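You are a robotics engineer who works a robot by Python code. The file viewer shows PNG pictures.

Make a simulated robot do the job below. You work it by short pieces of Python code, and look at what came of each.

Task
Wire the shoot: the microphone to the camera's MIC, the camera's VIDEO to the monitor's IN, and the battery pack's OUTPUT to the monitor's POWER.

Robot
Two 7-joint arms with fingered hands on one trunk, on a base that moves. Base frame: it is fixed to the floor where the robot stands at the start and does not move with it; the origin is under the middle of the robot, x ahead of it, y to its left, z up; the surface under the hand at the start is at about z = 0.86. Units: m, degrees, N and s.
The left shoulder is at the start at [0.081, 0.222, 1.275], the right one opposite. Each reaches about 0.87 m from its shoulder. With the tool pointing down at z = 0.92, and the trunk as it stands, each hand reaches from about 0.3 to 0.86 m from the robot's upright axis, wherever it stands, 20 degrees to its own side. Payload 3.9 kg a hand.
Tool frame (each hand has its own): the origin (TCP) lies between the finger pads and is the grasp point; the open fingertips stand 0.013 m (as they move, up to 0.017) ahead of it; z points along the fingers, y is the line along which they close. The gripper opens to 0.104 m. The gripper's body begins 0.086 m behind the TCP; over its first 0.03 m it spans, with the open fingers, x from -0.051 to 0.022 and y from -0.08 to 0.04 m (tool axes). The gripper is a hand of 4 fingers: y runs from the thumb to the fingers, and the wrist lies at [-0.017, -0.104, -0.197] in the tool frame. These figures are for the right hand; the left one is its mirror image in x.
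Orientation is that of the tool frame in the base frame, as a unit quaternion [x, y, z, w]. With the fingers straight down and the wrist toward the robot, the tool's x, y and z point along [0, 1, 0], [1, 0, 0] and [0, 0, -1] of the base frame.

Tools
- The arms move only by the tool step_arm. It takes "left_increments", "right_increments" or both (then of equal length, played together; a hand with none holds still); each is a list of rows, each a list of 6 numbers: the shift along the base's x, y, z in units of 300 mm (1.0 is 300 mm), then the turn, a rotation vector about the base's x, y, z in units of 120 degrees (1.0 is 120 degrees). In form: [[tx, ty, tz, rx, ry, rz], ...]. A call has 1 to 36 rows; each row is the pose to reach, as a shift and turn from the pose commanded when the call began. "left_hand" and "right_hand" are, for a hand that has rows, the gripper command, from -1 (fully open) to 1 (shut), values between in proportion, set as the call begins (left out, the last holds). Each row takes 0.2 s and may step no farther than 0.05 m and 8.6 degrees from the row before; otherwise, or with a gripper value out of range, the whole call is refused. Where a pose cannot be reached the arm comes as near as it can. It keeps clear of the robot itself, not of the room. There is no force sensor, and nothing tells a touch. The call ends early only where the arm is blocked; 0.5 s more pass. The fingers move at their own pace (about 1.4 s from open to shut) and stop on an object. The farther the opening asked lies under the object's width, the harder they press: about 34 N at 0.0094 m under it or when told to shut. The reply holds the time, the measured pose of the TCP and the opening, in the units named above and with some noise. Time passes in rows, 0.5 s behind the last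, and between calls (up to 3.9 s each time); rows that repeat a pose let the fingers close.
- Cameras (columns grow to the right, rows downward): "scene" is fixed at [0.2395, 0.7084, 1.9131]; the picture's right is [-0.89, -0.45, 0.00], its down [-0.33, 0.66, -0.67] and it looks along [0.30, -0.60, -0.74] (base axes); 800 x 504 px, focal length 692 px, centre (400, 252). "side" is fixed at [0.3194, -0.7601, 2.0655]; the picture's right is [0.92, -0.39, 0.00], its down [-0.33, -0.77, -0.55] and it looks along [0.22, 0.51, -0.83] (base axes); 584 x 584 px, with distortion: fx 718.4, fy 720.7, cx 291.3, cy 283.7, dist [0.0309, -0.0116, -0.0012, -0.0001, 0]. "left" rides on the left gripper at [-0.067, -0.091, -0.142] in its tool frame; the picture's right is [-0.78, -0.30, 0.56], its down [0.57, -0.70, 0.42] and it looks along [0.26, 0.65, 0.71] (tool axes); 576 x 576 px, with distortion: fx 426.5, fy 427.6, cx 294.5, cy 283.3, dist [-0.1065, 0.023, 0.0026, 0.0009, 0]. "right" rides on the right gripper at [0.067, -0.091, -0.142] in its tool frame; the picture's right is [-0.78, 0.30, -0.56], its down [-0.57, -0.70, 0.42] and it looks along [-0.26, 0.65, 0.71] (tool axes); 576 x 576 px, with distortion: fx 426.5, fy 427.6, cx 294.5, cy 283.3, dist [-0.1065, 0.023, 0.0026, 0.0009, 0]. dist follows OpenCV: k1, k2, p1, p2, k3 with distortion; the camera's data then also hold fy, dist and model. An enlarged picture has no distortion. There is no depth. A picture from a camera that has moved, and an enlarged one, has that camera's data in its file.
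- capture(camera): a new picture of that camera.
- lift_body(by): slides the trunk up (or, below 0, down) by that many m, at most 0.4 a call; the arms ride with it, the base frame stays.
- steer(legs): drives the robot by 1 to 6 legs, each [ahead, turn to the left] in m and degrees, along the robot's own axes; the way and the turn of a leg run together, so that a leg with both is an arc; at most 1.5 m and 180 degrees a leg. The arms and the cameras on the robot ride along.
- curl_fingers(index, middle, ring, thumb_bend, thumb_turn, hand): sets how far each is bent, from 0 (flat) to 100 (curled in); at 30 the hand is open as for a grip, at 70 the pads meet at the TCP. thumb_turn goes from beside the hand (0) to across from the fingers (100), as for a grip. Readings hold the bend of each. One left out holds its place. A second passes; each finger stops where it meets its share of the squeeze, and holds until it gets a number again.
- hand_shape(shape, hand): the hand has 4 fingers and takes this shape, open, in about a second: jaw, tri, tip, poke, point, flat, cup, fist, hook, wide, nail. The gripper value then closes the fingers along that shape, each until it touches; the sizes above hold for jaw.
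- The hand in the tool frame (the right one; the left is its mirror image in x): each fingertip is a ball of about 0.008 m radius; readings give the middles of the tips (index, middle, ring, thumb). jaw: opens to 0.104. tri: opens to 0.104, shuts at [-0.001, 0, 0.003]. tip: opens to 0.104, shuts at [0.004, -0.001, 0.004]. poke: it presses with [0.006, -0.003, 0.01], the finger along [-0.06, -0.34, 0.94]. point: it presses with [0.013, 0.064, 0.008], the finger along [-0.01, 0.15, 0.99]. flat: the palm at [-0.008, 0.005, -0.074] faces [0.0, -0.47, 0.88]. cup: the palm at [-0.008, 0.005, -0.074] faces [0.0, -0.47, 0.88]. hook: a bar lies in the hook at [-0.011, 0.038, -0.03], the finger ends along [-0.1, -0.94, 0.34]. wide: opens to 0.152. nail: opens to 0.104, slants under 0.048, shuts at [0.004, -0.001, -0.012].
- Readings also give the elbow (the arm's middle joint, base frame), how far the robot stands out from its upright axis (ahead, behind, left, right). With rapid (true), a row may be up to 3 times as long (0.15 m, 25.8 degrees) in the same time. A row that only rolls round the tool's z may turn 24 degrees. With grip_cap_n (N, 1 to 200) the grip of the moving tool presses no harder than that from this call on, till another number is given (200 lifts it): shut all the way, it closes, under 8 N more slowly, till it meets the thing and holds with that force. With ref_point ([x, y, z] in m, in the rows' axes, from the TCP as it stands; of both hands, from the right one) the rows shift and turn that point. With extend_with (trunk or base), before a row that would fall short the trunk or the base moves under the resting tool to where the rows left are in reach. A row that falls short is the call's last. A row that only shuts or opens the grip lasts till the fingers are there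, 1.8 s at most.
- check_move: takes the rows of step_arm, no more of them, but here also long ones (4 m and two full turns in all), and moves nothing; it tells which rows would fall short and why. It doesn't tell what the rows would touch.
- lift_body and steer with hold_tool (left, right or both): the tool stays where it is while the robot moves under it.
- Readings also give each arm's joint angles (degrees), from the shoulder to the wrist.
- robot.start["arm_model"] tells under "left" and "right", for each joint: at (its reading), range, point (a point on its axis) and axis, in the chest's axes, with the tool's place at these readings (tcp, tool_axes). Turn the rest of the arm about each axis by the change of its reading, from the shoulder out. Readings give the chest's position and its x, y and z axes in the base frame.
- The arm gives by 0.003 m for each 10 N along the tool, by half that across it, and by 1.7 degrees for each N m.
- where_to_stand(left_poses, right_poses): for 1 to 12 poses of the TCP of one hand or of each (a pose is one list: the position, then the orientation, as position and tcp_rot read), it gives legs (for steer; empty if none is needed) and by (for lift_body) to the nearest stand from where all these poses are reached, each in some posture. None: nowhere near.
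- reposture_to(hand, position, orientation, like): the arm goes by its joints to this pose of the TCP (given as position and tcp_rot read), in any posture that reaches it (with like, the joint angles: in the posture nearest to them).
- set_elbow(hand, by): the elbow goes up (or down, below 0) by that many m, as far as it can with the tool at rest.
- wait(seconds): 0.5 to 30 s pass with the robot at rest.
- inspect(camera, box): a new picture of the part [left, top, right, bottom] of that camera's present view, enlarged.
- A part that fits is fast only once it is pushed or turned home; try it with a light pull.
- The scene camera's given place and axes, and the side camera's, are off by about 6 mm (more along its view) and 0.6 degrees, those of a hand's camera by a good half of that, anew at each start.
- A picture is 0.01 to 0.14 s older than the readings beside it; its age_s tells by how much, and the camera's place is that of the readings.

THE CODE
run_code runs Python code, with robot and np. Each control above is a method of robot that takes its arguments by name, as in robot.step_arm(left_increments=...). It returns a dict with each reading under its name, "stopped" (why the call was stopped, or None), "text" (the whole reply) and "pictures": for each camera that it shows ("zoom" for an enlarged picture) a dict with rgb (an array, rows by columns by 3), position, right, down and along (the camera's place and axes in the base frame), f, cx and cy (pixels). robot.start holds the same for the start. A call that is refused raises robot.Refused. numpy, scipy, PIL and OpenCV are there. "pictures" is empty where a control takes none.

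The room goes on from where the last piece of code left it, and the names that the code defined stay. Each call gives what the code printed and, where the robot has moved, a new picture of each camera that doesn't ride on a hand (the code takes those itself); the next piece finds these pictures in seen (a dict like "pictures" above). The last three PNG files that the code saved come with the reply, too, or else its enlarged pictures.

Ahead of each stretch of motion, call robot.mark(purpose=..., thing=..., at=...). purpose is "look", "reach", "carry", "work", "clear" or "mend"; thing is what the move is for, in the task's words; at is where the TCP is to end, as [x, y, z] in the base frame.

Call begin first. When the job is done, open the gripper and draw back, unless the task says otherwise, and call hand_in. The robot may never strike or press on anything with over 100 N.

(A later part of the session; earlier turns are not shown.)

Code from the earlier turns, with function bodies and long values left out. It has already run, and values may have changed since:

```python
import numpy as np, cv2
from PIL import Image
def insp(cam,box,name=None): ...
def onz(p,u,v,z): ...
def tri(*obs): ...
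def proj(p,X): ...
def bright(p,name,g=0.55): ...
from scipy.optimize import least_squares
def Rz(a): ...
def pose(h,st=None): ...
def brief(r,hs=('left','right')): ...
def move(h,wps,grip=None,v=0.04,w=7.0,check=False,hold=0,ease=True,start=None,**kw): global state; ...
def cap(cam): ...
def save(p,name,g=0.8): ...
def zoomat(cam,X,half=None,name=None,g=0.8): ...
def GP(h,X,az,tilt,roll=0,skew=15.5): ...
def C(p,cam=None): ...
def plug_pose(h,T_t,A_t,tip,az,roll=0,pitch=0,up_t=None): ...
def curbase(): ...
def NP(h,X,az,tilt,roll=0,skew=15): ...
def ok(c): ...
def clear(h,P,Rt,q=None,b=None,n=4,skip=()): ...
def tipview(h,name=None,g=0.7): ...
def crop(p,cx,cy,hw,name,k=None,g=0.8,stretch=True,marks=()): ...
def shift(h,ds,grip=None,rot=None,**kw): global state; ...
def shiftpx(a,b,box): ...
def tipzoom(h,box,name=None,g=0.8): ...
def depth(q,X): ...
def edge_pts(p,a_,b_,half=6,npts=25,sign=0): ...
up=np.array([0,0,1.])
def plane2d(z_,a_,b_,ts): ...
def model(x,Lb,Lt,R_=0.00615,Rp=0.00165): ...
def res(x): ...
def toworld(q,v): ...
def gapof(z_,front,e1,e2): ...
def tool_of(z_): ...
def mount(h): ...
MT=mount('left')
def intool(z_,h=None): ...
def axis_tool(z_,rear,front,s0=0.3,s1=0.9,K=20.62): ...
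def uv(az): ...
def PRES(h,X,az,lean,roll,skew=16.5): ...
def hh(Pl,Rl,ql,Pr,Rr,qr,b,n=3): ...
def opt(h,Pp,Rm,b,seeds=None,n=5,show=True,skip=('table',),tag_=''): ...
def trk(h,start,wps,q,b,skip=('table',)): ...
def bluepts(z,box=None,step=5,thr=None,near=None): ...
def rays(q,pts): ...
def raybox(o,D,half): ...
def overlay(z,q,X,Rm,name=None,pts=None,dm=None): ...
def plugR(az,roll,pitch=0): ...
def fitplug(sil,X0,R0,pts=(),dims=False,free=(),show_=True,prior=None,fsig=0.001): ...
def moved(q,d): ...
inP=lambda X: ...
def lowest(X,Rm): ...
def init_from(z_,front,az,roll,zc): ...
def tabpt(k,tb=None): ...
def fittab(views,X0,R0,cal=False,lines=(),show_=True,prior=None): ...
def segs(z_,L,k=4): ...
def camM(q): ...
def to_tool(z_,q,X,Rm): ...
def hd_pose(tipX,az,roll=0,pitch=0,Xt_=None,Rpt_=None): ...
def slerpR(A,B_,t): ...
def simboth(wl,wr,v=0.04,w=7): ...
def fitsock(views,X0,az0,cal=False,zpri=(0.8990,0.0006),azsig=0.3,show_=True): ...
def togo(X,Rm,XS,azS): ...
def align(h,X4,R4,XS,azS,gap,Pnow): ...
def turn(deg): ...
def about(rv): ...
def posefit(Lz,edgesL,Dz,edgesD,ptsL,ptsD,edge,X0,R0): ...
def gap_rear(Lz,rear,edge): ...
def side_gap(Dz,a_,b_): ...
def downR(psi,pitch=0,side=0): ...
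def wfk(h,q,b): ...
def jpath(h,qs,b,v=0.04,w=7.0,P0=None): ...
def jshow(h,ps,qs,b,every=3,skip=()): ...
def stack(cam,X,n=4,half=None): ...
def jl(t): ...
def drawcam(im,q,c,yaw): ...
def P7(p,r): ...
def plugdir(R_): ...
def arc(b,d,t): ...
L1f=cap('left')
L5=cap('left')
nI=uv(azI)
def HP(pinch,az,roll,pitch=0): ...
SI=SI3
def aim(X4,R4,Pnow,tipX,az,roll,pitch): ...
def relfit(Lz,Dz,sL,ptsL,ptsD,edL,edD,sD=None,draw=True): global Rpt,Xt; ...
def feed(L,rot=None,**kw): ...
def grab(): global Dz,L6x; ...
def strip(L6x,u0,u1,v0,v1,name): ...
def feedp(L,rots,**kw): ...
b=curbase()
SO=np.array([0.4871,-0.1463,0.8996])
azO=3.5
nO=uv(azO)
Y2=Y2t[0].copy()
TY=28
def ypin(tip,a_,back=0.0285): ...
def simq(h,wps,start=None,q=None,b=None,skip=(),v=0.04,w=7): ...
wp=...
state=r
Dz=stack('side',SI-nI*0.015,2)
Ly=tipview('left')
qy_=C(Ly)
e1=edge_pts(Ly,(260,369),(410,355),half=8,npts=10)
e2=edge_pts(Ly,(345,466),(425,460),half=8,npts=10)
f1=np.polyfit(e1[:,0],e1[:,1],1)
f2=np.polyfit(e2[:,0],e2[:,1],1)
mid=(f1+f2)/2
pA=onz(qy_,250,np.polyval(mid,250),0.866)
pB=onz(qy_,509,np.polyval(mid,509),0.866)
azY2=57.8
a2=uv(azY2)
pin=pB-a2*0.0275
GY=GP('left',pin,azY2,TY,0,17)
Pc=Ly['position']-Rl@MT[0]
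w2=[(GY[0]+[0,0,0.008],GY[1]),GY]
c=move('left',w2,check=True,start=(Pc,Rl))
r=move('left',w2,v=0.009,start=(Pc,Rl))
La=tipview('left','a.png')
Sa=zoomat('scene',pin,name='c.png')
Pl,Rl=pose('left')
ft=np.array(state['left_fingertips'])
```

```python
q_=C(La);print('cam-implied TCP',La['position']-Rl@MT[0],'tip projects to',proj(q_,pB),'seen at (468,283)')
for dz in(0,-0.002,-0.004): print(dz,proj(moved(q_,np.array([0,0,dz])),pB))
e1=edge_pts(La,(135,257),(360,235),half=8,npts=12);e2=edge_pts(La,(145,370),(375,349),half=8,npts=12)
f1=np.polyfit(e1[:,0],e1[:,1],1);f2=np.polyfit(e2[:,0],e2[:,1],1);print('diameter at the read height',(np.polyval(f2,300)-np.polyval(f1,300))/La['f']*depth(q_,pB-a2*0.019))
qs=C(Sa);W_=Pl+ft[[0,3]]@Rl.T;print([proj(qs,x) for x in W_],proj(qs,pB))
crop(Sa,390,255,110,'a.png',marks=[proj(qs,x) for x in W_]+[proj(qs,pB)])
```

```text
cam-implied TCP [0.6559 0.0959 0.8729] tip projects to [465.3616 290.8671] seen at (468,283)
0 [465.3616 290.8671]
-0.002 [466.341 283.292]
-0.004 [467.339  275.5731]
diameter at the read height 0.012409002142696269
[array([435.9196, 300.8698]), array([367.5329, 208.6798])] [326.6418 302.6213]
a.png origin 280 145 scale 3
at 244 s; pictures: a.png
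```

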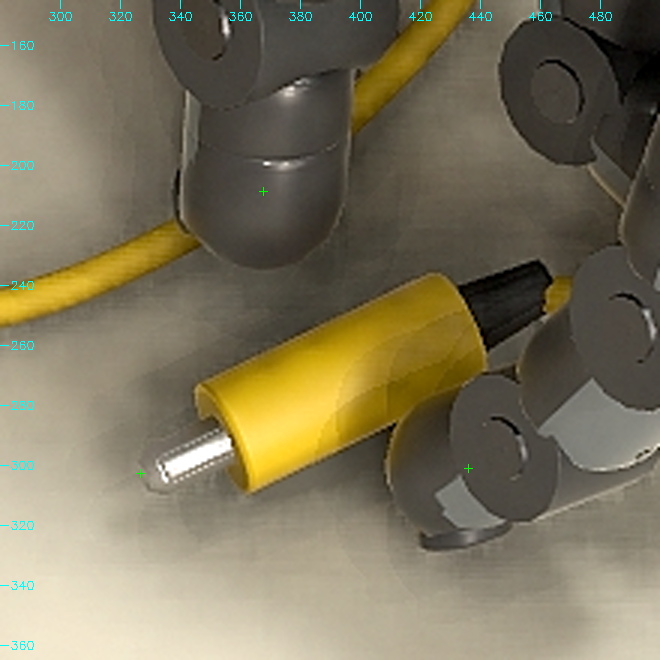

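```python
TY=20
pin=pB-a2*0.028;pin[2]=0.868
GN=NP('left',pin,azY2,TY,0,16)
print(clear('left',*GN,np.array(state['left_joint angles']),curbase(),3))
for rl in(-45,-55):
    pp=NP('left',SO-nO*0.0185,azO,TY,rl,16);q_=opt('left',*pp,b,seeds=[np.array([43,50,-94,122,16,-65,-104.])],n=0,tag_='OUTPUT roll %d'%rl);print('   ',clear('left',*pp,q_,b,4))
up_=(GN[0]+[0,0,0.032],GN[1])
Pl,Rl=pose('left');Pc=GY[0]
c=move('left',[up_,GN],check=True,start=(Pc,Rl));assert ok(c)
robot.mark(purpose='mend',thing='yellow power plug (change to the nail pinch)',at=[float(x) for x in GN[0]])
r=move('left',[(Pc+[0,0,0.012],Rl),up_],v=0.012,start=(Pc,Rl))
r=robot.hand_shape(shape='nail',hand='left');state=r
r=robot.step_arm(left_increments=[[0]*6],left_hand=0.56);state=r;brief(r,('left',));print(r['left_fingertips'],up_[0])
Ly=tipview('left','a.png');Sa=zoomat('scene',pin,name='c.png')
```

```text
[(0.001, 'ringpip', 'table'), (0.016, 'idxpip', 'table'), (0.03, 'thumb', 'table')]
OUTPUT roll -45 [  51   47  -94  119   37  -66 -116] m 25 elb [0.5  0.21 1.22] [(0.026, 'heel', 'bat'), (0.044, 'knuck', 'bat')]
    [(0.007, 'thumb', 'bat'), (0.013, 'idxpip', 'table'), (0.02, 'idxpip', 'bat'), (0.026, 'heel', 'bat')]
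OUTPUT roll -55 [  42   51  -90  120   24  -58 -116] m 23 elb [0.48 0.25 1.21] [(0.025, 'heel', 'bat'), (0.045, 'flange', 'bat')]
    [(0.005, 'idxpip', 'table'), (0.007, 'thumb', 'bat'), (0.019, 'idxpip', 'bat'), (0.025, 'heel', 'bat')]
4 rows: every row is in reach
left fingertips at the last pose, as now bent (base frame): [[0.643, 0.112, 0.853], [0.65, 0.074, 0.896], [0.647, 0.054, 0.897], [0.678, 0.094, 0.855]]
t 245.2 stopped None base [0.0599, 0.0213, -29.3] chest z 1.3423
  left [0.6579, 0.099, 0.8877] [-0.593, 0.787, 0.059, 0.161] open 0.0226 q [62.3, 52.6, -92.2, 75.2, 99.8, -89.5, -127.7] elbow [0.525, 0.2119, 1.2835]
t 248.6 stopped None base [0.0599, 0.0213, -29.3] chest z 1.3423
  left [0.6579, 0.0989, 0.8876] [-0.593, 0.786, 0.059, 0.163] open 0.0225 q [62.3, 52.5, -92.3, 75.1, 99.7, -89.5, -127.7] elbow [0.5242, 0.2089, 1.2791]
[[-0.009, 0.0181, -0.0115], [0.0111, -0.0033, -0.0459], [0.0299, -0.0072, -0.0541], [-0.0001, -0.0203, -0.0133]] [0.6573 0.0995 0.8865]
at 249 s; pictures: scene, side, a.png, c.png
```

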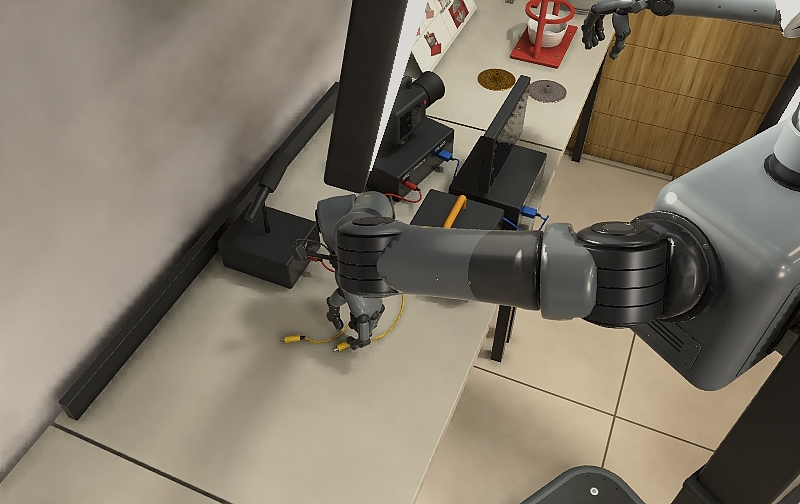

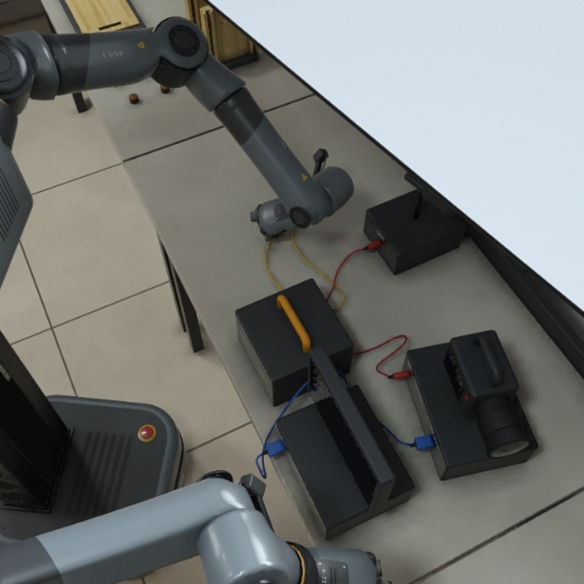

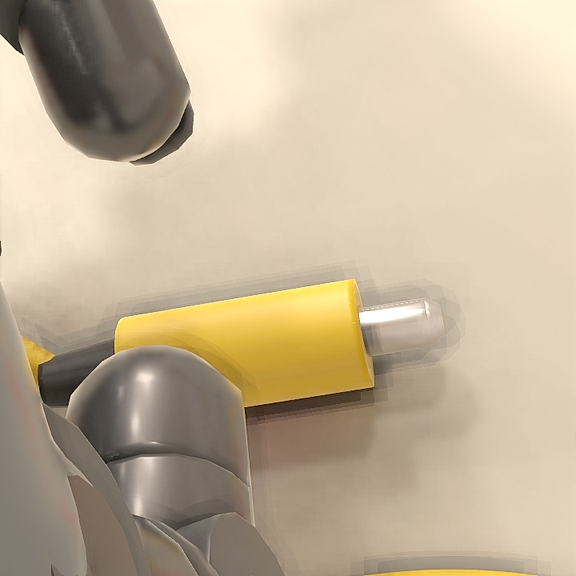

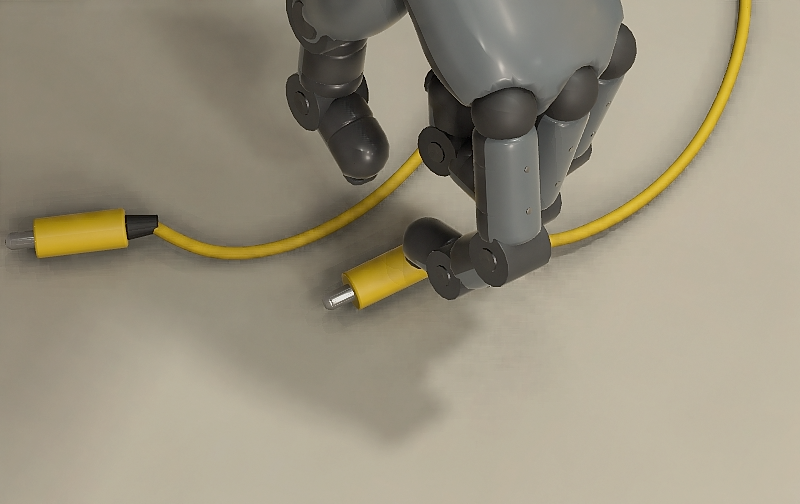

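```python
qy_=C(Ly);e1=edge_pts(Ly,(140,315),(340,282),half=8,npts=10);e2=edge_pts(Ly,(255,405),(360,389),half=8,npts=10)
f1=np.polyfit(e1[:,0],e1[:,1],1);f2=np.polyfit(e2[:,0],e2[:,1],1);mid=(f1+f2)/2
pA2=onz(qy_,200,np.polyval(mid,200),0.866);pB2=onz(qy_,444,np.polyval(mid,444),0.866);print(pB2,pB,np.degrees(np.arctan2(*(pB2-pA2)[1::-1])))
Pl,Rl=pose('left');Pc=Ly['position']-Rl@MT[0];print(Pc,Pl);Pc[2]=(Pc[2]+Pl[2]+up_[0][2])/3
pin=pB2-a2*0.028;pin[2]=0.8683;GN=NP('left',pin,azY2,TY,0,16)
robot.mark(purpose='reach',thing='yellow power plug for the battery OUTPUT',at=[float(x) for x in GN[0]])
r=move('left',[GN],v=0.009,start=(Pc,Rl),grip=0.61);print(GN[0],r['left_fingertips'])
La=tipview('left','a.png')
r=robot.step_arm(left_increments=[[0]*6],left_hand=1,grip_cap_n=6);state=r;brief(r,('left',));print(r['left_fingertips'])
Lb_=tipview('left','b.png');Sa=zoomat('scene',pin,name='c.png')
```

```text
[0.6718 0.1223 0.866 ] [0.6721 0.1229 0.866 ] 57.54974766467252
[0.6592 0.098  0.888 ] [0.6579 0.0989 0.8876]
t 250.0 stopped None base [0.0599, 0.0213, -29.3] chest z 1.3418
  left [0.6563, 0.0996, 0.8555] [-0.592, 0.786, 0.065, 0.163] open 0.0207 q [59.5, 47.7, -92.4, 68.4, 98.4, -88.2, -129.7] elbow [0.5188, 0.1969, 1.2601]
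[0.657  0.0988 0.8548] [[-0.009, 0.0175, -0.0123], [0.0116, -0.0034, -0.0451], [0.0309, -0.0071, -0.0537], [-0.0008, -0.0187, -0.0127]]
t 250.7 stopped None base [0.0599, 0.0213, -29.3] chest z 1.3417
  left [0.6563, 0.0993, 0.8554] [-0.592, 0.786, 0.065, 0.163] open 0.0106 q [59.5, 47.7, -92.4, 68.5, 98.3, -88.1, -129.6] elbow [0.5188, 0.1969, 1.2601]
[[-0.0082, 0.0098, -0.0124], [0.0116, -0.0034, -0.0451], [0.0309, -0.0071, -0.0537], [-0.0003, -0.015, -0.0135]]
at 251 s; pictures: scene, side, a.png, b.png, c.png
```

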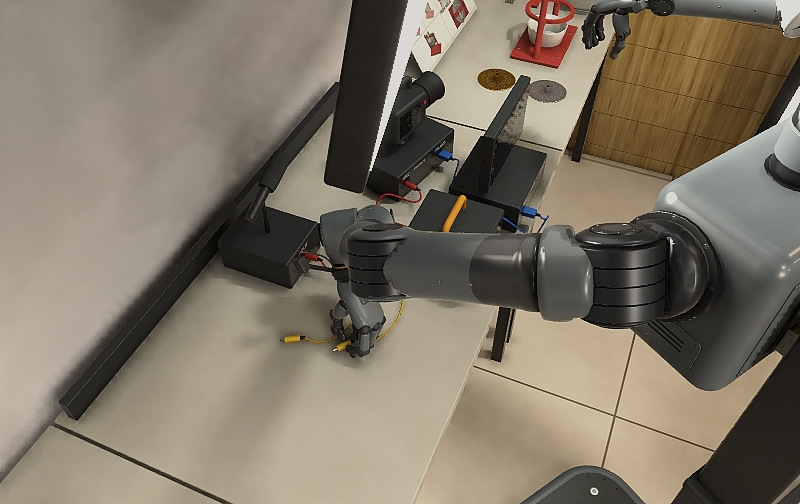

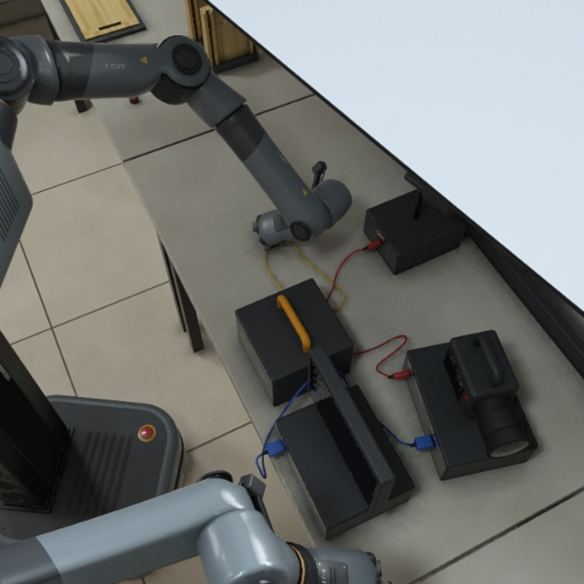

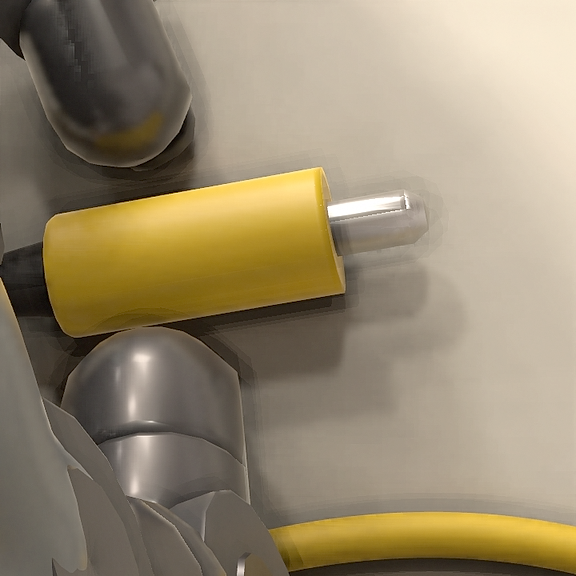

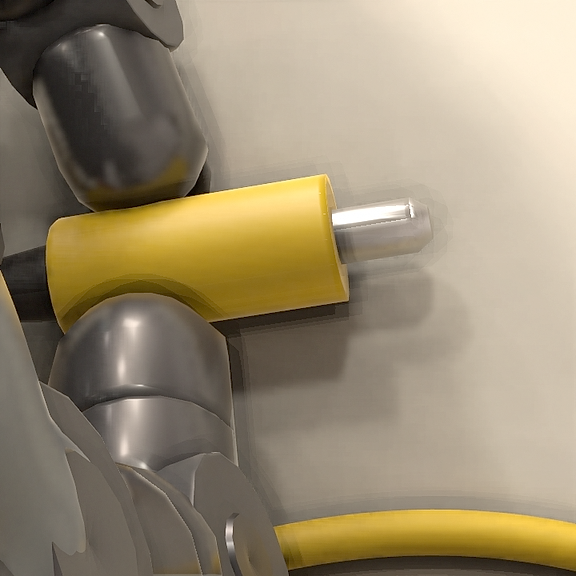

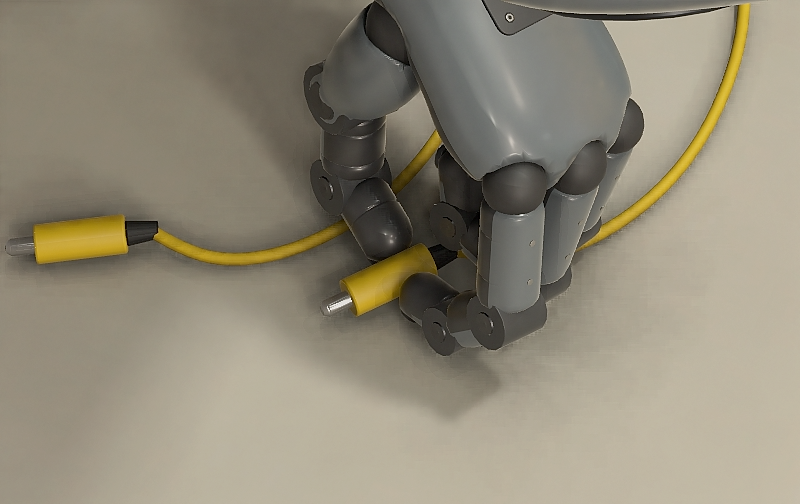

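```python
def axis_line(z,ea,eb,half=8):
    e1=edge_pts(z,*ea,half=half,npts=10);e2=edge_pts(z,*eb,half=half,npts=10);return e1,e2
qb=C(Lb_);e1,e2=axis_line(Lb_,((215,192),(315,176)),((225,320),(340,302)))
mid=(np.polyfit(e1[:,0],e1[:,1],1)+np.polyfit(e2[:,0],e2[:,1],1))/2
pA3=onz(qb,200,np.polyval(mid,200),0.8661);pB3=onz(qb,433,np.polyval(mid,433),0.8661);aw=(pB3-pA3)/np.linalg.norm(pB3-pA3)
T_t,Rm_=to_tool(Lb_,qb,pB3,np.c_[aw,np.cross(up,aw),up]);A_t=Rm_[:,0];U_t=Rm_[:,2];ft=np.array(state['left_fingertips'])
print(T_t,A_t,'tips in plug frame',np.round((ft[[0,3]]-T_t)@Rm_*1e3,1))
def YP(tip,az,roll,pitch=0): return plug_pose('left',T_t,A_t,tip,az,roll,pitch,up_t=U_t)
Pl,Rl=pose('left');RO=-50
preO=YP(SO-nO*0.014,azO,RO)
for via in (
 [YP([0.60,0.09,0.925],60,-15),YP([0.49,0.0,0.94],52,-45),YP([0.45,-0.10,0.925],22,-55)],
 [YP([0.60,0.09,0.925],62,-20),YP([0.49,0.0,0.94],62,-60),YP([0.45,-0.11,0.925],30,-65)],
 [YP([0.60,0.09,0.925],58,-5),YP([0.49,0.0,0.94],45,-25),YP([0.45,-0.10,0.925],20,-42)]):
    wq=[(Pl+[0,0,0.012],Rl),(Pl+[-0.008,-0.002,0.035],Rl)]+via+[preO];qo=simq('left',wq)
```

```text
[-0.0294 -0.0097  0.0004] [-0.8981 -0.2737  0.3443] tips in plug frame [[-28.8  12.4   3.2]
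 [-29.5 -13.6   3.9]]
16 rows; end [  63   47 -109  122   30  -56 -100] elbow max z 1.32 margin 8 err 0.0000 [(0.014, 'idxpip', 'table'), (0.032, 'thumb', 'bat'), (0.083, 'elbow', 'panel'), (0.091, 'hcam', 'bath'), (0.117, 'flange', 'mic')]
20 rows; end [  67   47 -113  122   31  -54  -96] elbow max z 1.32 margin 8 err 0.0000 [(0.014, 'idxpip', 'table'), (0.032, 'thumb', 'bat'), (0.08, 'elbow', 'panel'), (0.091, 'hcam', 'bath'), (0.117, 'flange', 'mic')]
15 rows; end [  61   48 -108  122   30  -57 -101] elbow max z 1.31 margin 12 err 0.0000 [(0.014, 'idxpip', 'table'), (0.032, 'thumb', 'bat'), (0.083, 'flange', 'bath'), (0.088, 'elbow', 'panel'), (0.117, 'flange', 'mic')]
at 251 s; pictures: none, as the robot has not moved
```

```python
robot.mark(purpose='carry',thing='yellow power plug to the battery OUTPUT',at=[float(x) for x in preO[0]])
r=shift('left',[[0,0,0.004],[0,0,0.012],[-0.001,0,0.021],[-0.004,-0.001,0.032]])
Lc=tipview('left','a.png');Sa=zoomat('scene',pose('left')[0],name='c.png');print(shiftpx(Lb_,Lc,(200,150,450,330)))
```

```text
t 252.0 stopped None base [0.0599, 0.0213, -29.3] chest z 1.3417
  left [0.6523, 0.0981, 0.8863] [-0.592, 0.786, 0.064, 0.163] open 0.0071 q [61.5, 52.7, -91.3, 76.1, 98.9, -90.2, -126.7] elbow [0.5231, 0.213, 1.2795]
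  tips [-0.0084, 0.0077, -0.0117] [-0.0006, -0.0143, -0.0131]
((0.2784197856067294, 21.70216426201243), 0.5370506765577528)
at 252 s; pictures: scene, side, a.png, c.png
```

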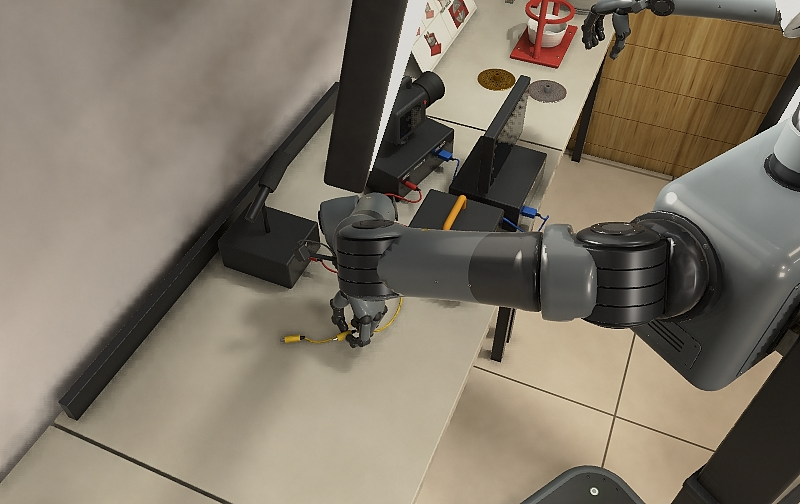

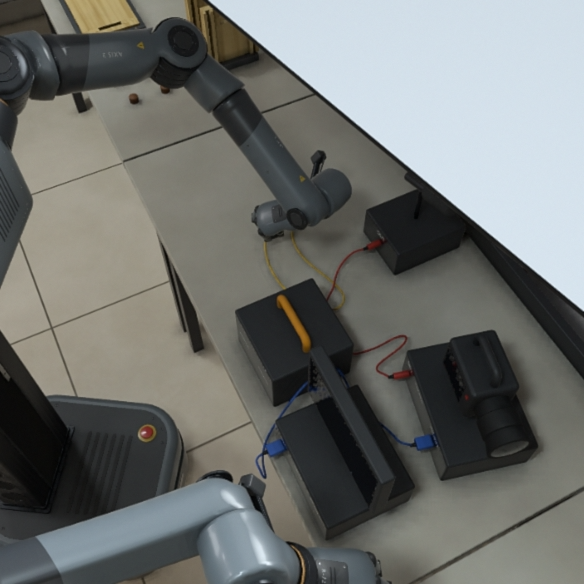

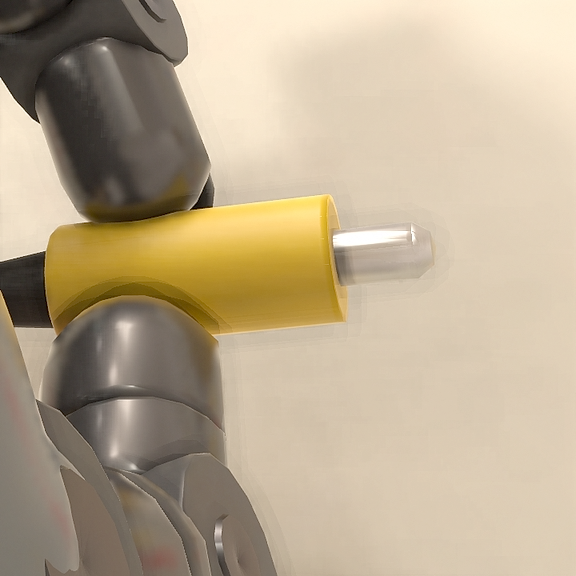

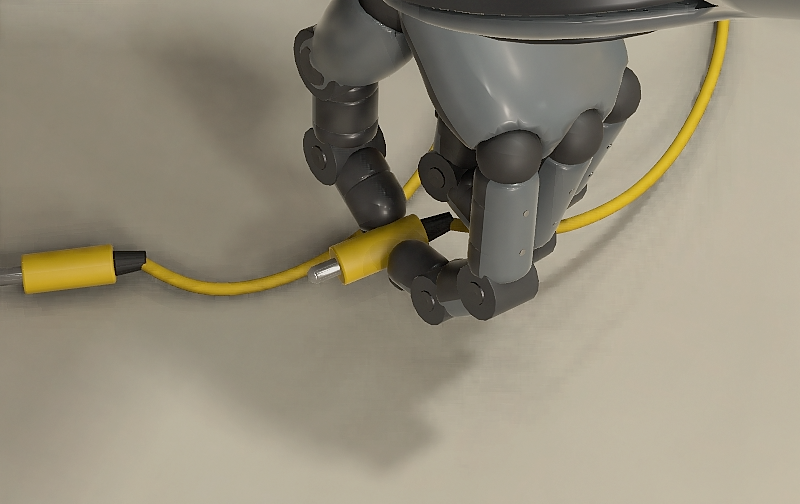

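```python
RY=0.00632
def fitcyl(views,T0,A0,show_=True,prior=None):
    """views: (camera, edge points of the body, sigma m, tip uv or None, sigma px, sigma of the camera's place)"""
    u_=np.cross(A0,up);u_/=np.linalg.norm(u_);v_=np.cross(A0,u_);RS=[rays(v[0],v[1]) if v[1] is not None else None for v in views]
    def unp(x): a=A0+u_*x[3]+v_*x[4];return T0+x[:3],a/np.linalg.norm(a),x[5:].reshape(-1,3)
    def f(x):
        T,a,sh=unp(x);out=[]
        for (q,_,s,tp,sp,sc),rs,t in zip(views,RS,sh):
            out.append(t/sc)
            if rs is not None:
                o,D=rs;n_=np.cross(D,a);n_/=np.linalg.norm(n_,axis=1)[:,None];out.append((np.abs(n_@(o+t-T))-RY)/s)
            if tp is not None: out.append((proj(q,T-t)-tp)/sp)
        if prior is not None: out.append(np.atleast_1d(prior(T,a)))
        return np.concatenate(out)
    xs=np.r_[[1e-3]*3,.03,.03,[1e-3]*3*len(views)];s=least_squares(lambda y:f(y*xs),np.zeros(len(xs)),jac='3-point',loss='soft_l1',f_scale=2.5);T,a,sh=unp(s.x*xs)
    if show_: print('tip',T,'az %.1f pitch %.1f'%(np.degrees(np.arctan2(a[1],a[0])),np.degrees(np.arcsin(a[2]))),'rms',round(np.sqrt(np.mean(s.fun**2)),2),'shifts',np.round(sh*1e3,1).tolist())
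    return T,a,sh
def eds(z,L,half=6,k=6): return np.vstack([edge_pts(z,a_,b_,half=half,npts=k) for a_,b_ in L])
def yline(z,q,T,a,name=None):
    im=np.ascontiguousarray((255*(z['rgb']/255)**0.75).astype(np.uint8));d=T-q['position'];n_=np.cross(d,a);n_/=np.linalg.norm(n_)
    for s0,s1,r_ in((0,0.0095,0.00275),(0.0095,0.0375,RY)):
        P_=[proj(q,T-a*s+n_*r_*sg) for s,sg in((s0,1),(s1,1),(s1,-1),(s0,-1))];cv2.polylines(im,[np.round(np.array(P_)*16-8).astype(np.int32)],True,(0,255,0),1,cv2.LINE_AA,4)
    if name: Image.fromarray(im).save(name)
    return im
Pl,Rl=pose('left')
T,a,sh=fitcyl([(C(Lc),eds(Lc,[((215,206),(315,195)),((230,332),(335,322))]),0.5e-4,(434,250),2,0.0006),(C(Sa),eds(Sa,[((337,244),(352,236.5)),((352,281),(385,267))],half=4,k=4),1.5e-4,(308,275),1.5,0.0008)],Pl+Rl@T_t,Rl@A_t)
yline(Lc,moved(C(Lc),sh[0]),T,a,'a.png');yline(Sa,moved(C(Sa),sh[1]),T,a,'b.png')
def inhand(z,q,T,a,Uw=None):
    global T_t,A_t,U_t
    T_t,M=to_tool(z,q,T,np.c_[a,a,a]);A_t=M[:,0];ft=np.array(state['left_fingertips']);cl=ft[0]-ft[3];U_t=np.cross(A_t,cl);U_t/=np.linalg.norm(U_t);U_t*=np.sign(-U_t[2])
    print('in hand: skew %.1f tilt %.1f'%(np.degrees(np.arctan2(-A_t[1],abs(A_t[0]))),np.degrees(np.arcsin(A_t[2]))),'tips',np.round((ft[[0,3]]-T_t)@np.c_[A_t,np.cross(U_t,A_t),U_t]*1e3,1).tolist())
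inhand(Lc,moved(C(Lc),sh[0]),T,a)
preO=YP(SO-nO*0.012,azO,RO)
wq=[YP([0.60,0.085,0.925],57,-5),YP([0.49,0.0,0.94],45,-25),YP([0.45,-0.10,0.925],20,-42),preO];qo=simq('left',wq)
pp=YP(SO+nO*0.0095,azO,RO);print(clear('left',*pp,qo,curbase(),4))
```

```text
tip [0.6691 0.1225 0.8922] az 54.2 pitch -0.7 rms 1.5 shifts [[1.2, -1.0, 1.0], [-2.9, 2.1, -2.3]]
in hand: skew 20.0 tilt 20.8 tips [[-27.8, 8.6, 8.9], [-28.1, -14.8, 8.9]]
14 rows; end [  62   48 -106  123   35  -58 -101] elbow max z 1.31 margin 12 err 0.0000 [(0.02, 'idxpip', 'table'), (0.028, 'thumb', 'bat'), (0.078, 'flange', 'bath'), (0.088, 'elbow', 'panel'), (0.142, 'thumb', 'mic')]
[(0.006, 'thumb', 'bat'), (0.017, 'idxpip', 'table'), (0.025, 'idxpip', 'bat'), (0.028, 'heel', 'bat')]
at 252 s; pictures: a.png, b.png
```

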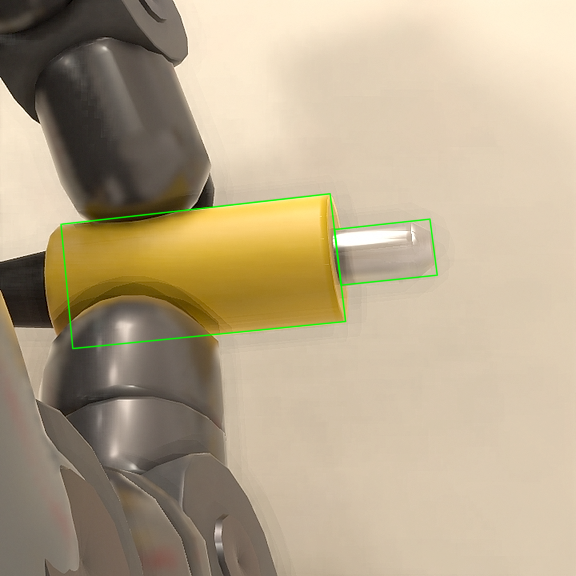

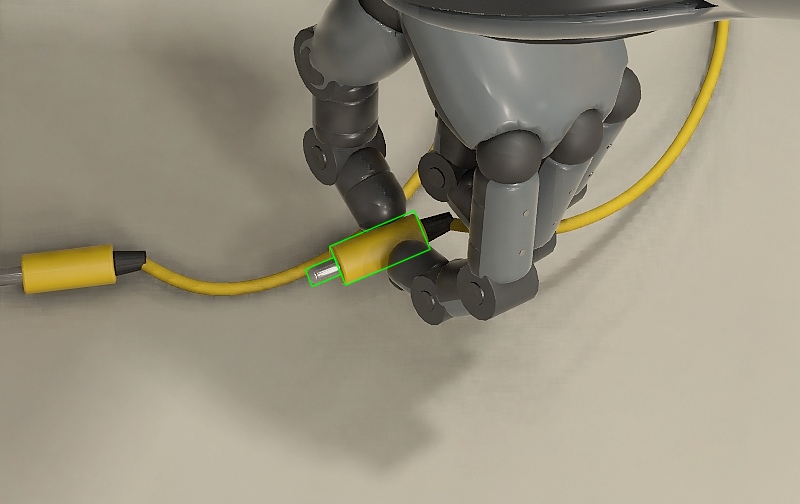

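```python
def fitcyl(views,T0,A0,show_=True,prior=None):
    """views: (camera, edge points of the body, sigma m, tip uv or None, sigma px, sigma of the camera's place)"""
    u_=np.cross(A0,up);u_/=np.linalg.norm(u_);v_=np.cross(A0,u_);RS=[rays(v[0],v[1]) if v[1] is not None else None for v in views];nv_=len(views)
    def unp(x): a=A0+u_*x[3]+v_*x[4];return T0+x[:3],a/np.linalg.norm(a),x[5:5+3*nv_].reshape(-1,3),x[5+3*nv_:]
    def f(x):
        T,a,sh,dr=unp(x);out=[dr/0.0003]
        for (q,_,s,tp,sp,sc),rs,t,d_ in zip(views,RS,sh,dr):
            out.append(t/sc)
            if rs is not None:
                o,D=rs;n_=np.cross(D,a);n_/=np.linalg.norm(n_,axis=1)[:,None];out.append((np.abs(n_@(o+t-T))-0.0062-d_)/s)
            if tp is not None: out.append((proj(q,T-t)-tp)/sp)
        if prior is not None: out.append(np.atleast_1d(prior(T,a)))
        return np.concatenate(out)
    xs=np.r_[[1e-3]*3,.03,.03,[1e-3]*4*nv_];s=least_squares(lambda y:f(y*xs),np.zeros(len(xs)),jac='3-point',loss='soft_l1',f_scale=2.5);T,a,sh,dr=unp(s.x*xs)
    if show_: print('tip',T,'az %.1f pitch %.1f'%(np.degrees(np.arctan2(a[1],a[0])),np.degrees(np.arcsin(a[2]))),'rms',round(np.sqrt(np.mean(s.fun**2)),2),'shifts',np.round(sh*1e3,1).tolist(),'radii',np.round((0.0062+dr)*1e3,2))
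    return T,a,sh
T,a,sh=fitcyl([(C(Lc),eds(Lc,[((215,206),(315,195)),((230,332),(335,322))]),0.5e-4,(434,250),2,0.0006),(C(Sa),eds(Sa,[((337,244),(352,236.5)),((352,281),(385,267))],half=4,k=4),1.5e-4,(308,275),1.5,0.0008)],T+[0,0,0.004],a)
inhand(Lc,moved(C(Lc),sh[0]),T,a)
preO=YP(SO-nO*0.012,azO,RO)
wq=[YP([0.60,0.085,0.925],57,-5),YP([0.49,0.0,0.94],45,-25),YP([0.45,-0.10,0.925],20,-42),preO];qo=simq('left',wq)
pp=YP(SO+nO*0.0095,azO,RO);print(clear('left',*pp,qo,curbase(),4))
```

```text
tip [0.6706 0.1221 0.8977] az 54.1 pitch -0.4 rms 0.94 shifts [[0.0, 0.0, 0.0], [-0.1, -0.0, -0.0]] radii [6.04 6.25]
in hand: skew 20.2 tilt 20.4 tips [[-28.2, 11.7, 2.7], [-28.4, -11.7, 2.7]]
14 rows; end [  61   47 -106  122   35  -58 -102] elbow max z 1.31 margin 13 err 0.0000 [(0.015, 'idxpip', 'table'), (0.028, 'thumb', 'bat'), (0.077, 'flange', 'bath'), (0.092, 'elbow', 'panel'), (0.143, 'thumb', 'mic')]
[(0.006, 'thumb', 'bat'), (0.011, 'idxpip', 'table'), (0.024, 'idxpip', 'bat'), (0.025, 'heel', 'bat')]
at 252 s; pictures: none, as the robot has not moved
```

```python
Lf=cap('left');Lf['cam']='left';Lz=tipzoom('left',[200,300,400,500],'a.png')
Fm=np.c_[a,np.cross(up,a),up]
X_,e_=tri((C(Lc),227,548),(C(Sa),316,157));print('thumb end joint disc (from the tip: along, left, up)',np.round((X_-T)@Fm*1e3,1),e_)
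crop(Sa,340,130,110,'b.png',g=0.6)
```

```text
thumb end joint disc (from the tip: along, left, up) [-17.4 -30.4  14. ] [0.0007, 0.0007]
b.png origin 230 20 scale 3
at 252 s; pictures: a.png, b.png
```

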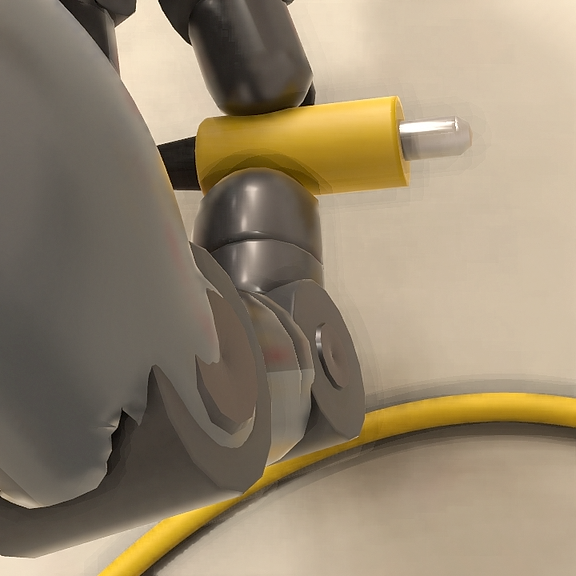

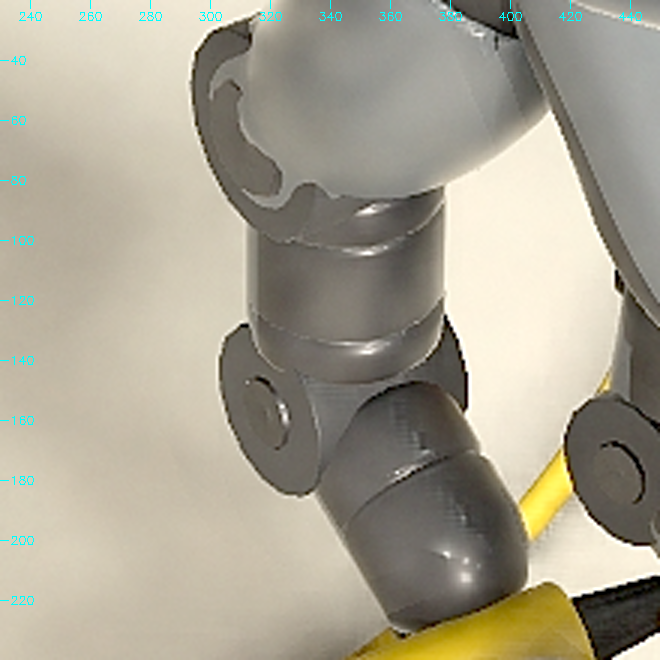

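```python
c=move('left',wq,check=True);assert ok(c)
robot.mark(purpose='carry',thing='yellow power plug to the battery OUTPUT',at=[float(x) for x in preO[0]])
r=move('left',wq,v=0.028,w=6.5);print(r['left_fingertips'])
def avgz(h,box,n=2):
    zs=[tipzoom(h,box) for _ in range(n)];z=dict(zs[0]);z['rgb']=np.mean([a_['rgb'].astype(float) for a_ in zs],0).round().astype(np.uint8);return z
Lz=avgz('left',[270,270,414,414]);bright(Lz,'a.png',0.65);Dz=stack('side',SO-nO*0.015,3);bright(Dz,'b.png',0.65)
```

```text
14 rows: every row is in reach
left fingertips at the last pose, as now bent (base frame): [[0.445, -0.139, 0.893], [0.417, -0.128, 0.928], [0.399, -0.134, 0.936], [0.446, -0.155, 0.911]]
t 255.9 stopped None base [0.0599, 0.0213, -29.3] chest z 1.3439
  left [0.4464, -0.1542, 0.8916] [-0.254, 0.87, -0.41, 0.103] open 0.0 q [63.0, 47.3, -107.9, 122.0, 35.3, -56.3, -100.5] elbow [0.5211, 0.1897, 1.2668]
[[-0.007, 0.0027, -0.012], [0.0109, -0.0023, -0.0501], [0.0303, -0.0066, -0.058], [-0.0003, -0.0075, -0.0138]]
at 257 s; pictures: scene, side, a.png, b.png
```

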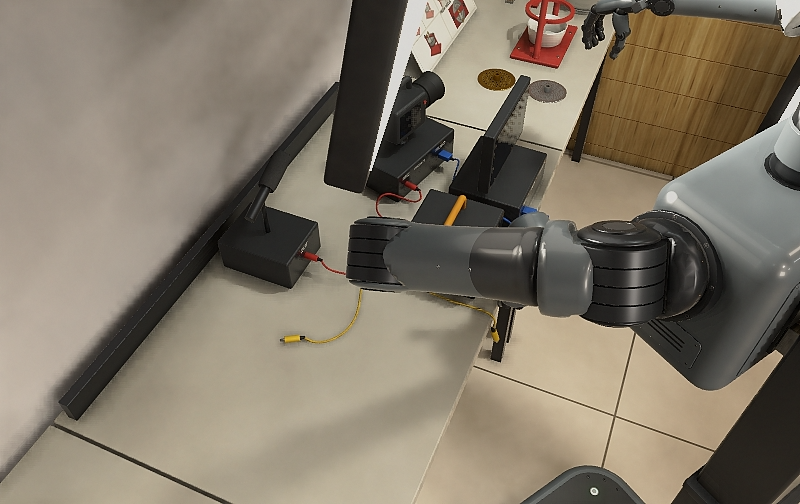

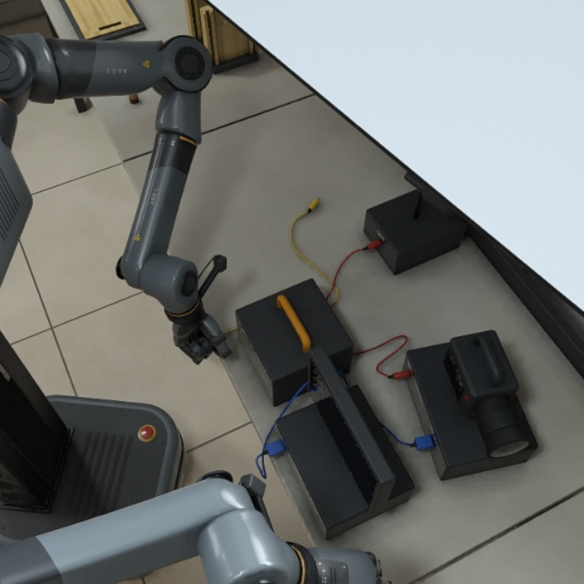

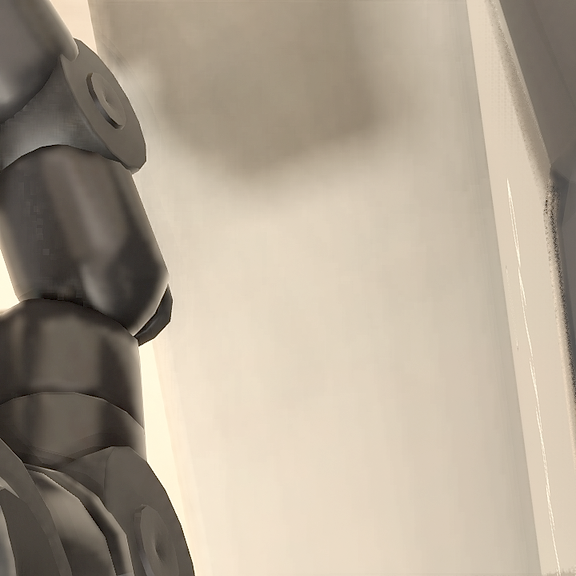

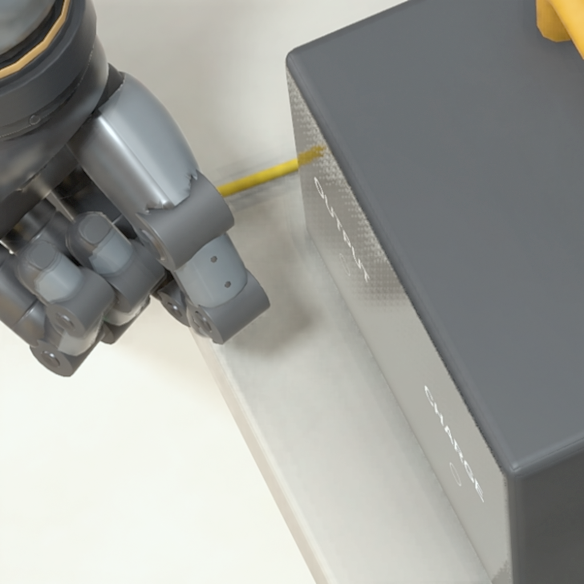

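```python
S1=insp('scene',[428,278,562,362]);S1['cam']='scene';bright(S1,'a.png',0.7)
Lf=cap('left');Lf['cam']='left';save(Lf,'b.png',0.7)
Dz=insp('side',[170,180,390,400]);Dz['cam']='side';bright(Dz,'c.png',0.7)
```

```text
at 258 s; pictures: a.png, b.png, c.png
```

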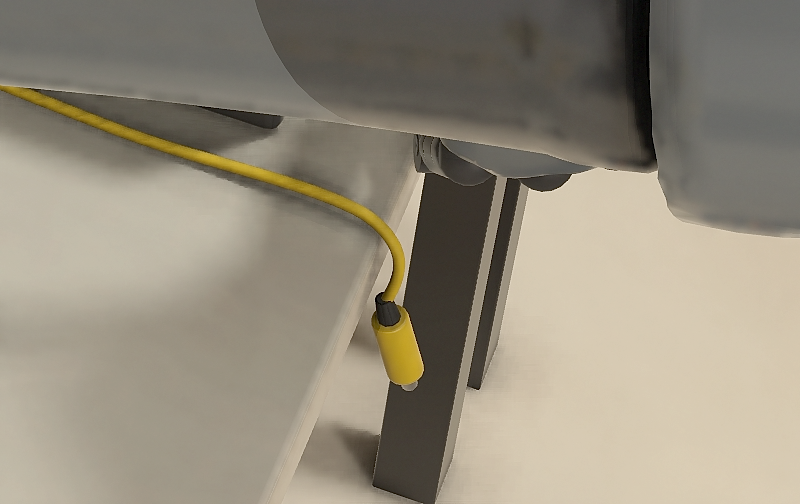

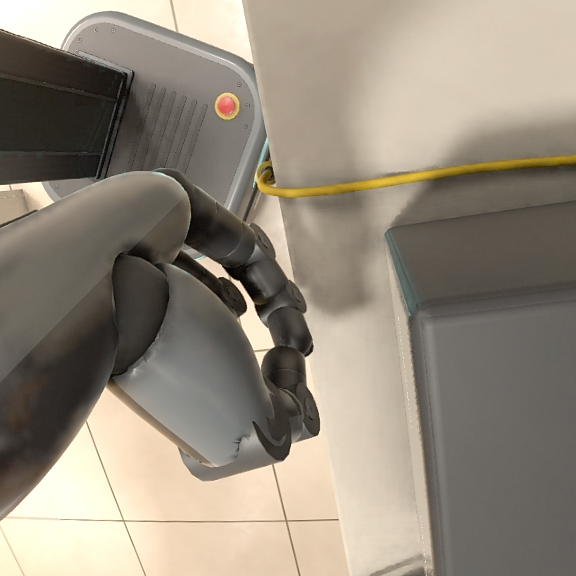

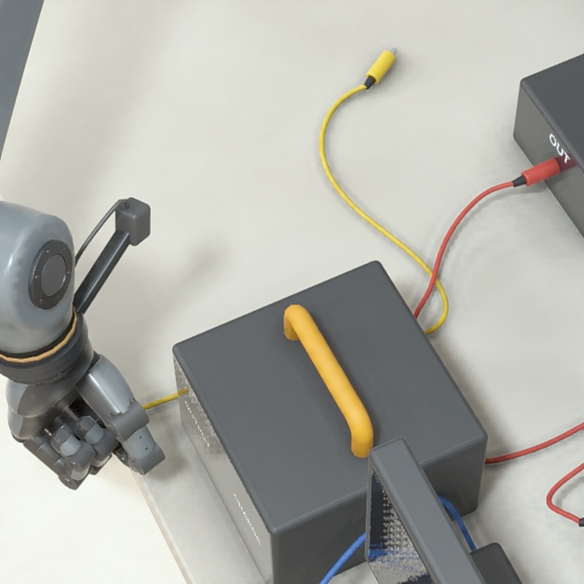

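```python
Da=stack('side',[0.665,-0.105,0.865],3);bright(Da,'a.png',0.65)
Lf2=cap('left');Lf2['cam']='left';print(shiftpx(Lf,Lf2,(250,140,400,220)))
S2=insp('scene',[428,278,562,362]);S2['cam']='scene';print('plug drift px',shiftpx(S1,S2,(340,270,450,410)))
crop(L5,225,470,100,'b.png');crop(L1f,230,70,70,'c.png')
```

```text
((-0.0027970486615060963, -0.011485578236523963), 0.9877615866661071)
plug drift px ((0.0009891224958593625, 0.01884877254585149), 0.9956680500396976)
b.png origin 125 370 scale 3
c.png origin 160 0 scale 5
at 258 s; pictures: a.png, b.png, c.png
```

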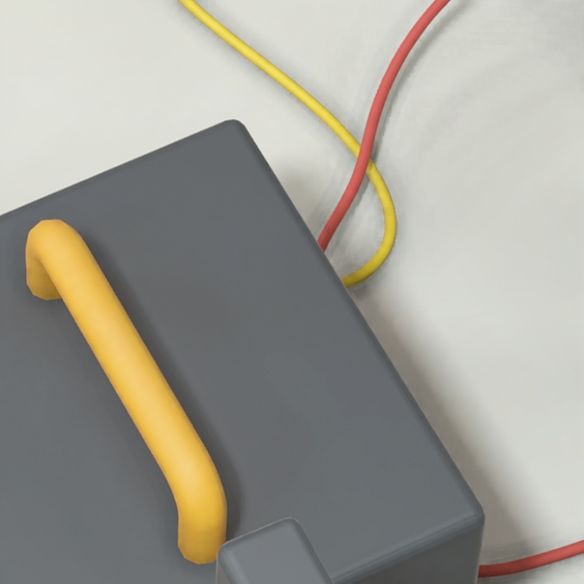

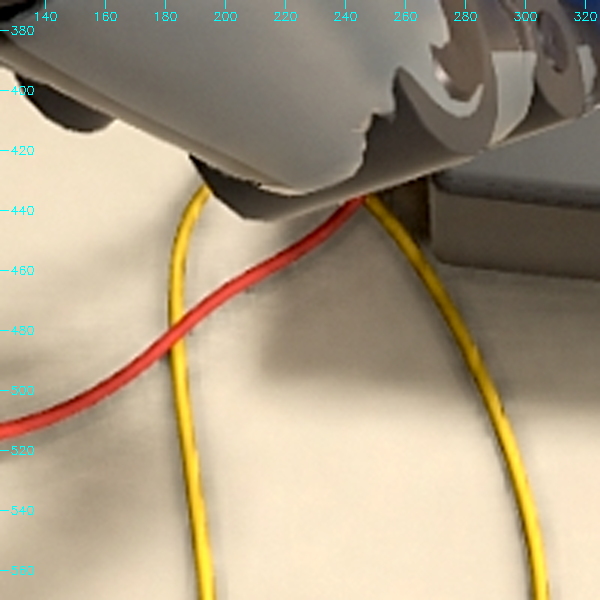

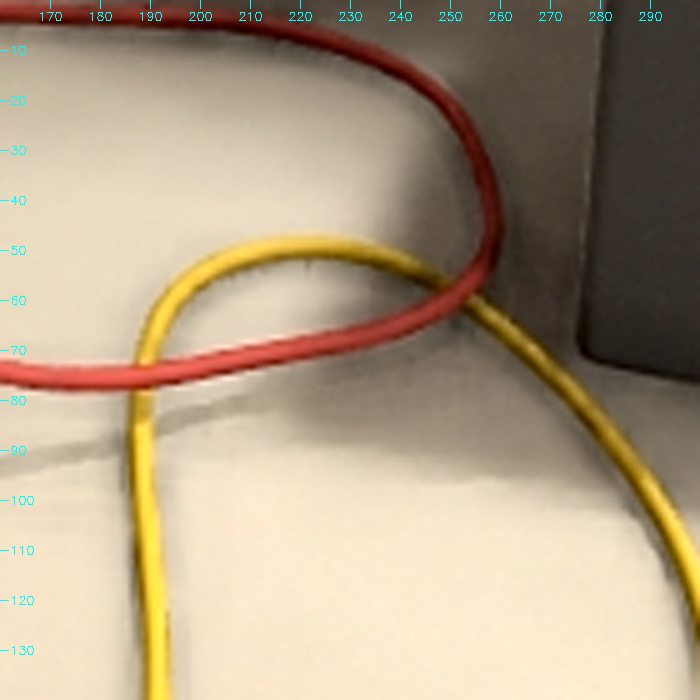

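```python
Lh=avgz('left',[225,130,321,226]);bright(Lh,'a.png',0.7);crop(S2,385,300,110,'b.png',g=0.7)
print({k:v for k,v in robot.start.items() if k not in('pictures','arm_model','text')}.keys())
```

```text
b.png origin 275 190 scale 3
dict_keys(['stopped', 'time_s', 'left_position', 'left_tcp_rot', 'left_opening', 'left_shape', 'left_bend', 'left_fingertips', 'left_joint angles', 'left_elbow', 'right_position', 'right_tcp_rot', 'right_opening', 'right_shape', 'right_bend', 'right_fingertips', 'right_joint angles', 'right_elbow', 'trunk travel left (down, up)', 'robot x, y, heading', 'stands out', 'chest position', 'chest axes'])
at 258 s; pictures: a.png, b.png
```

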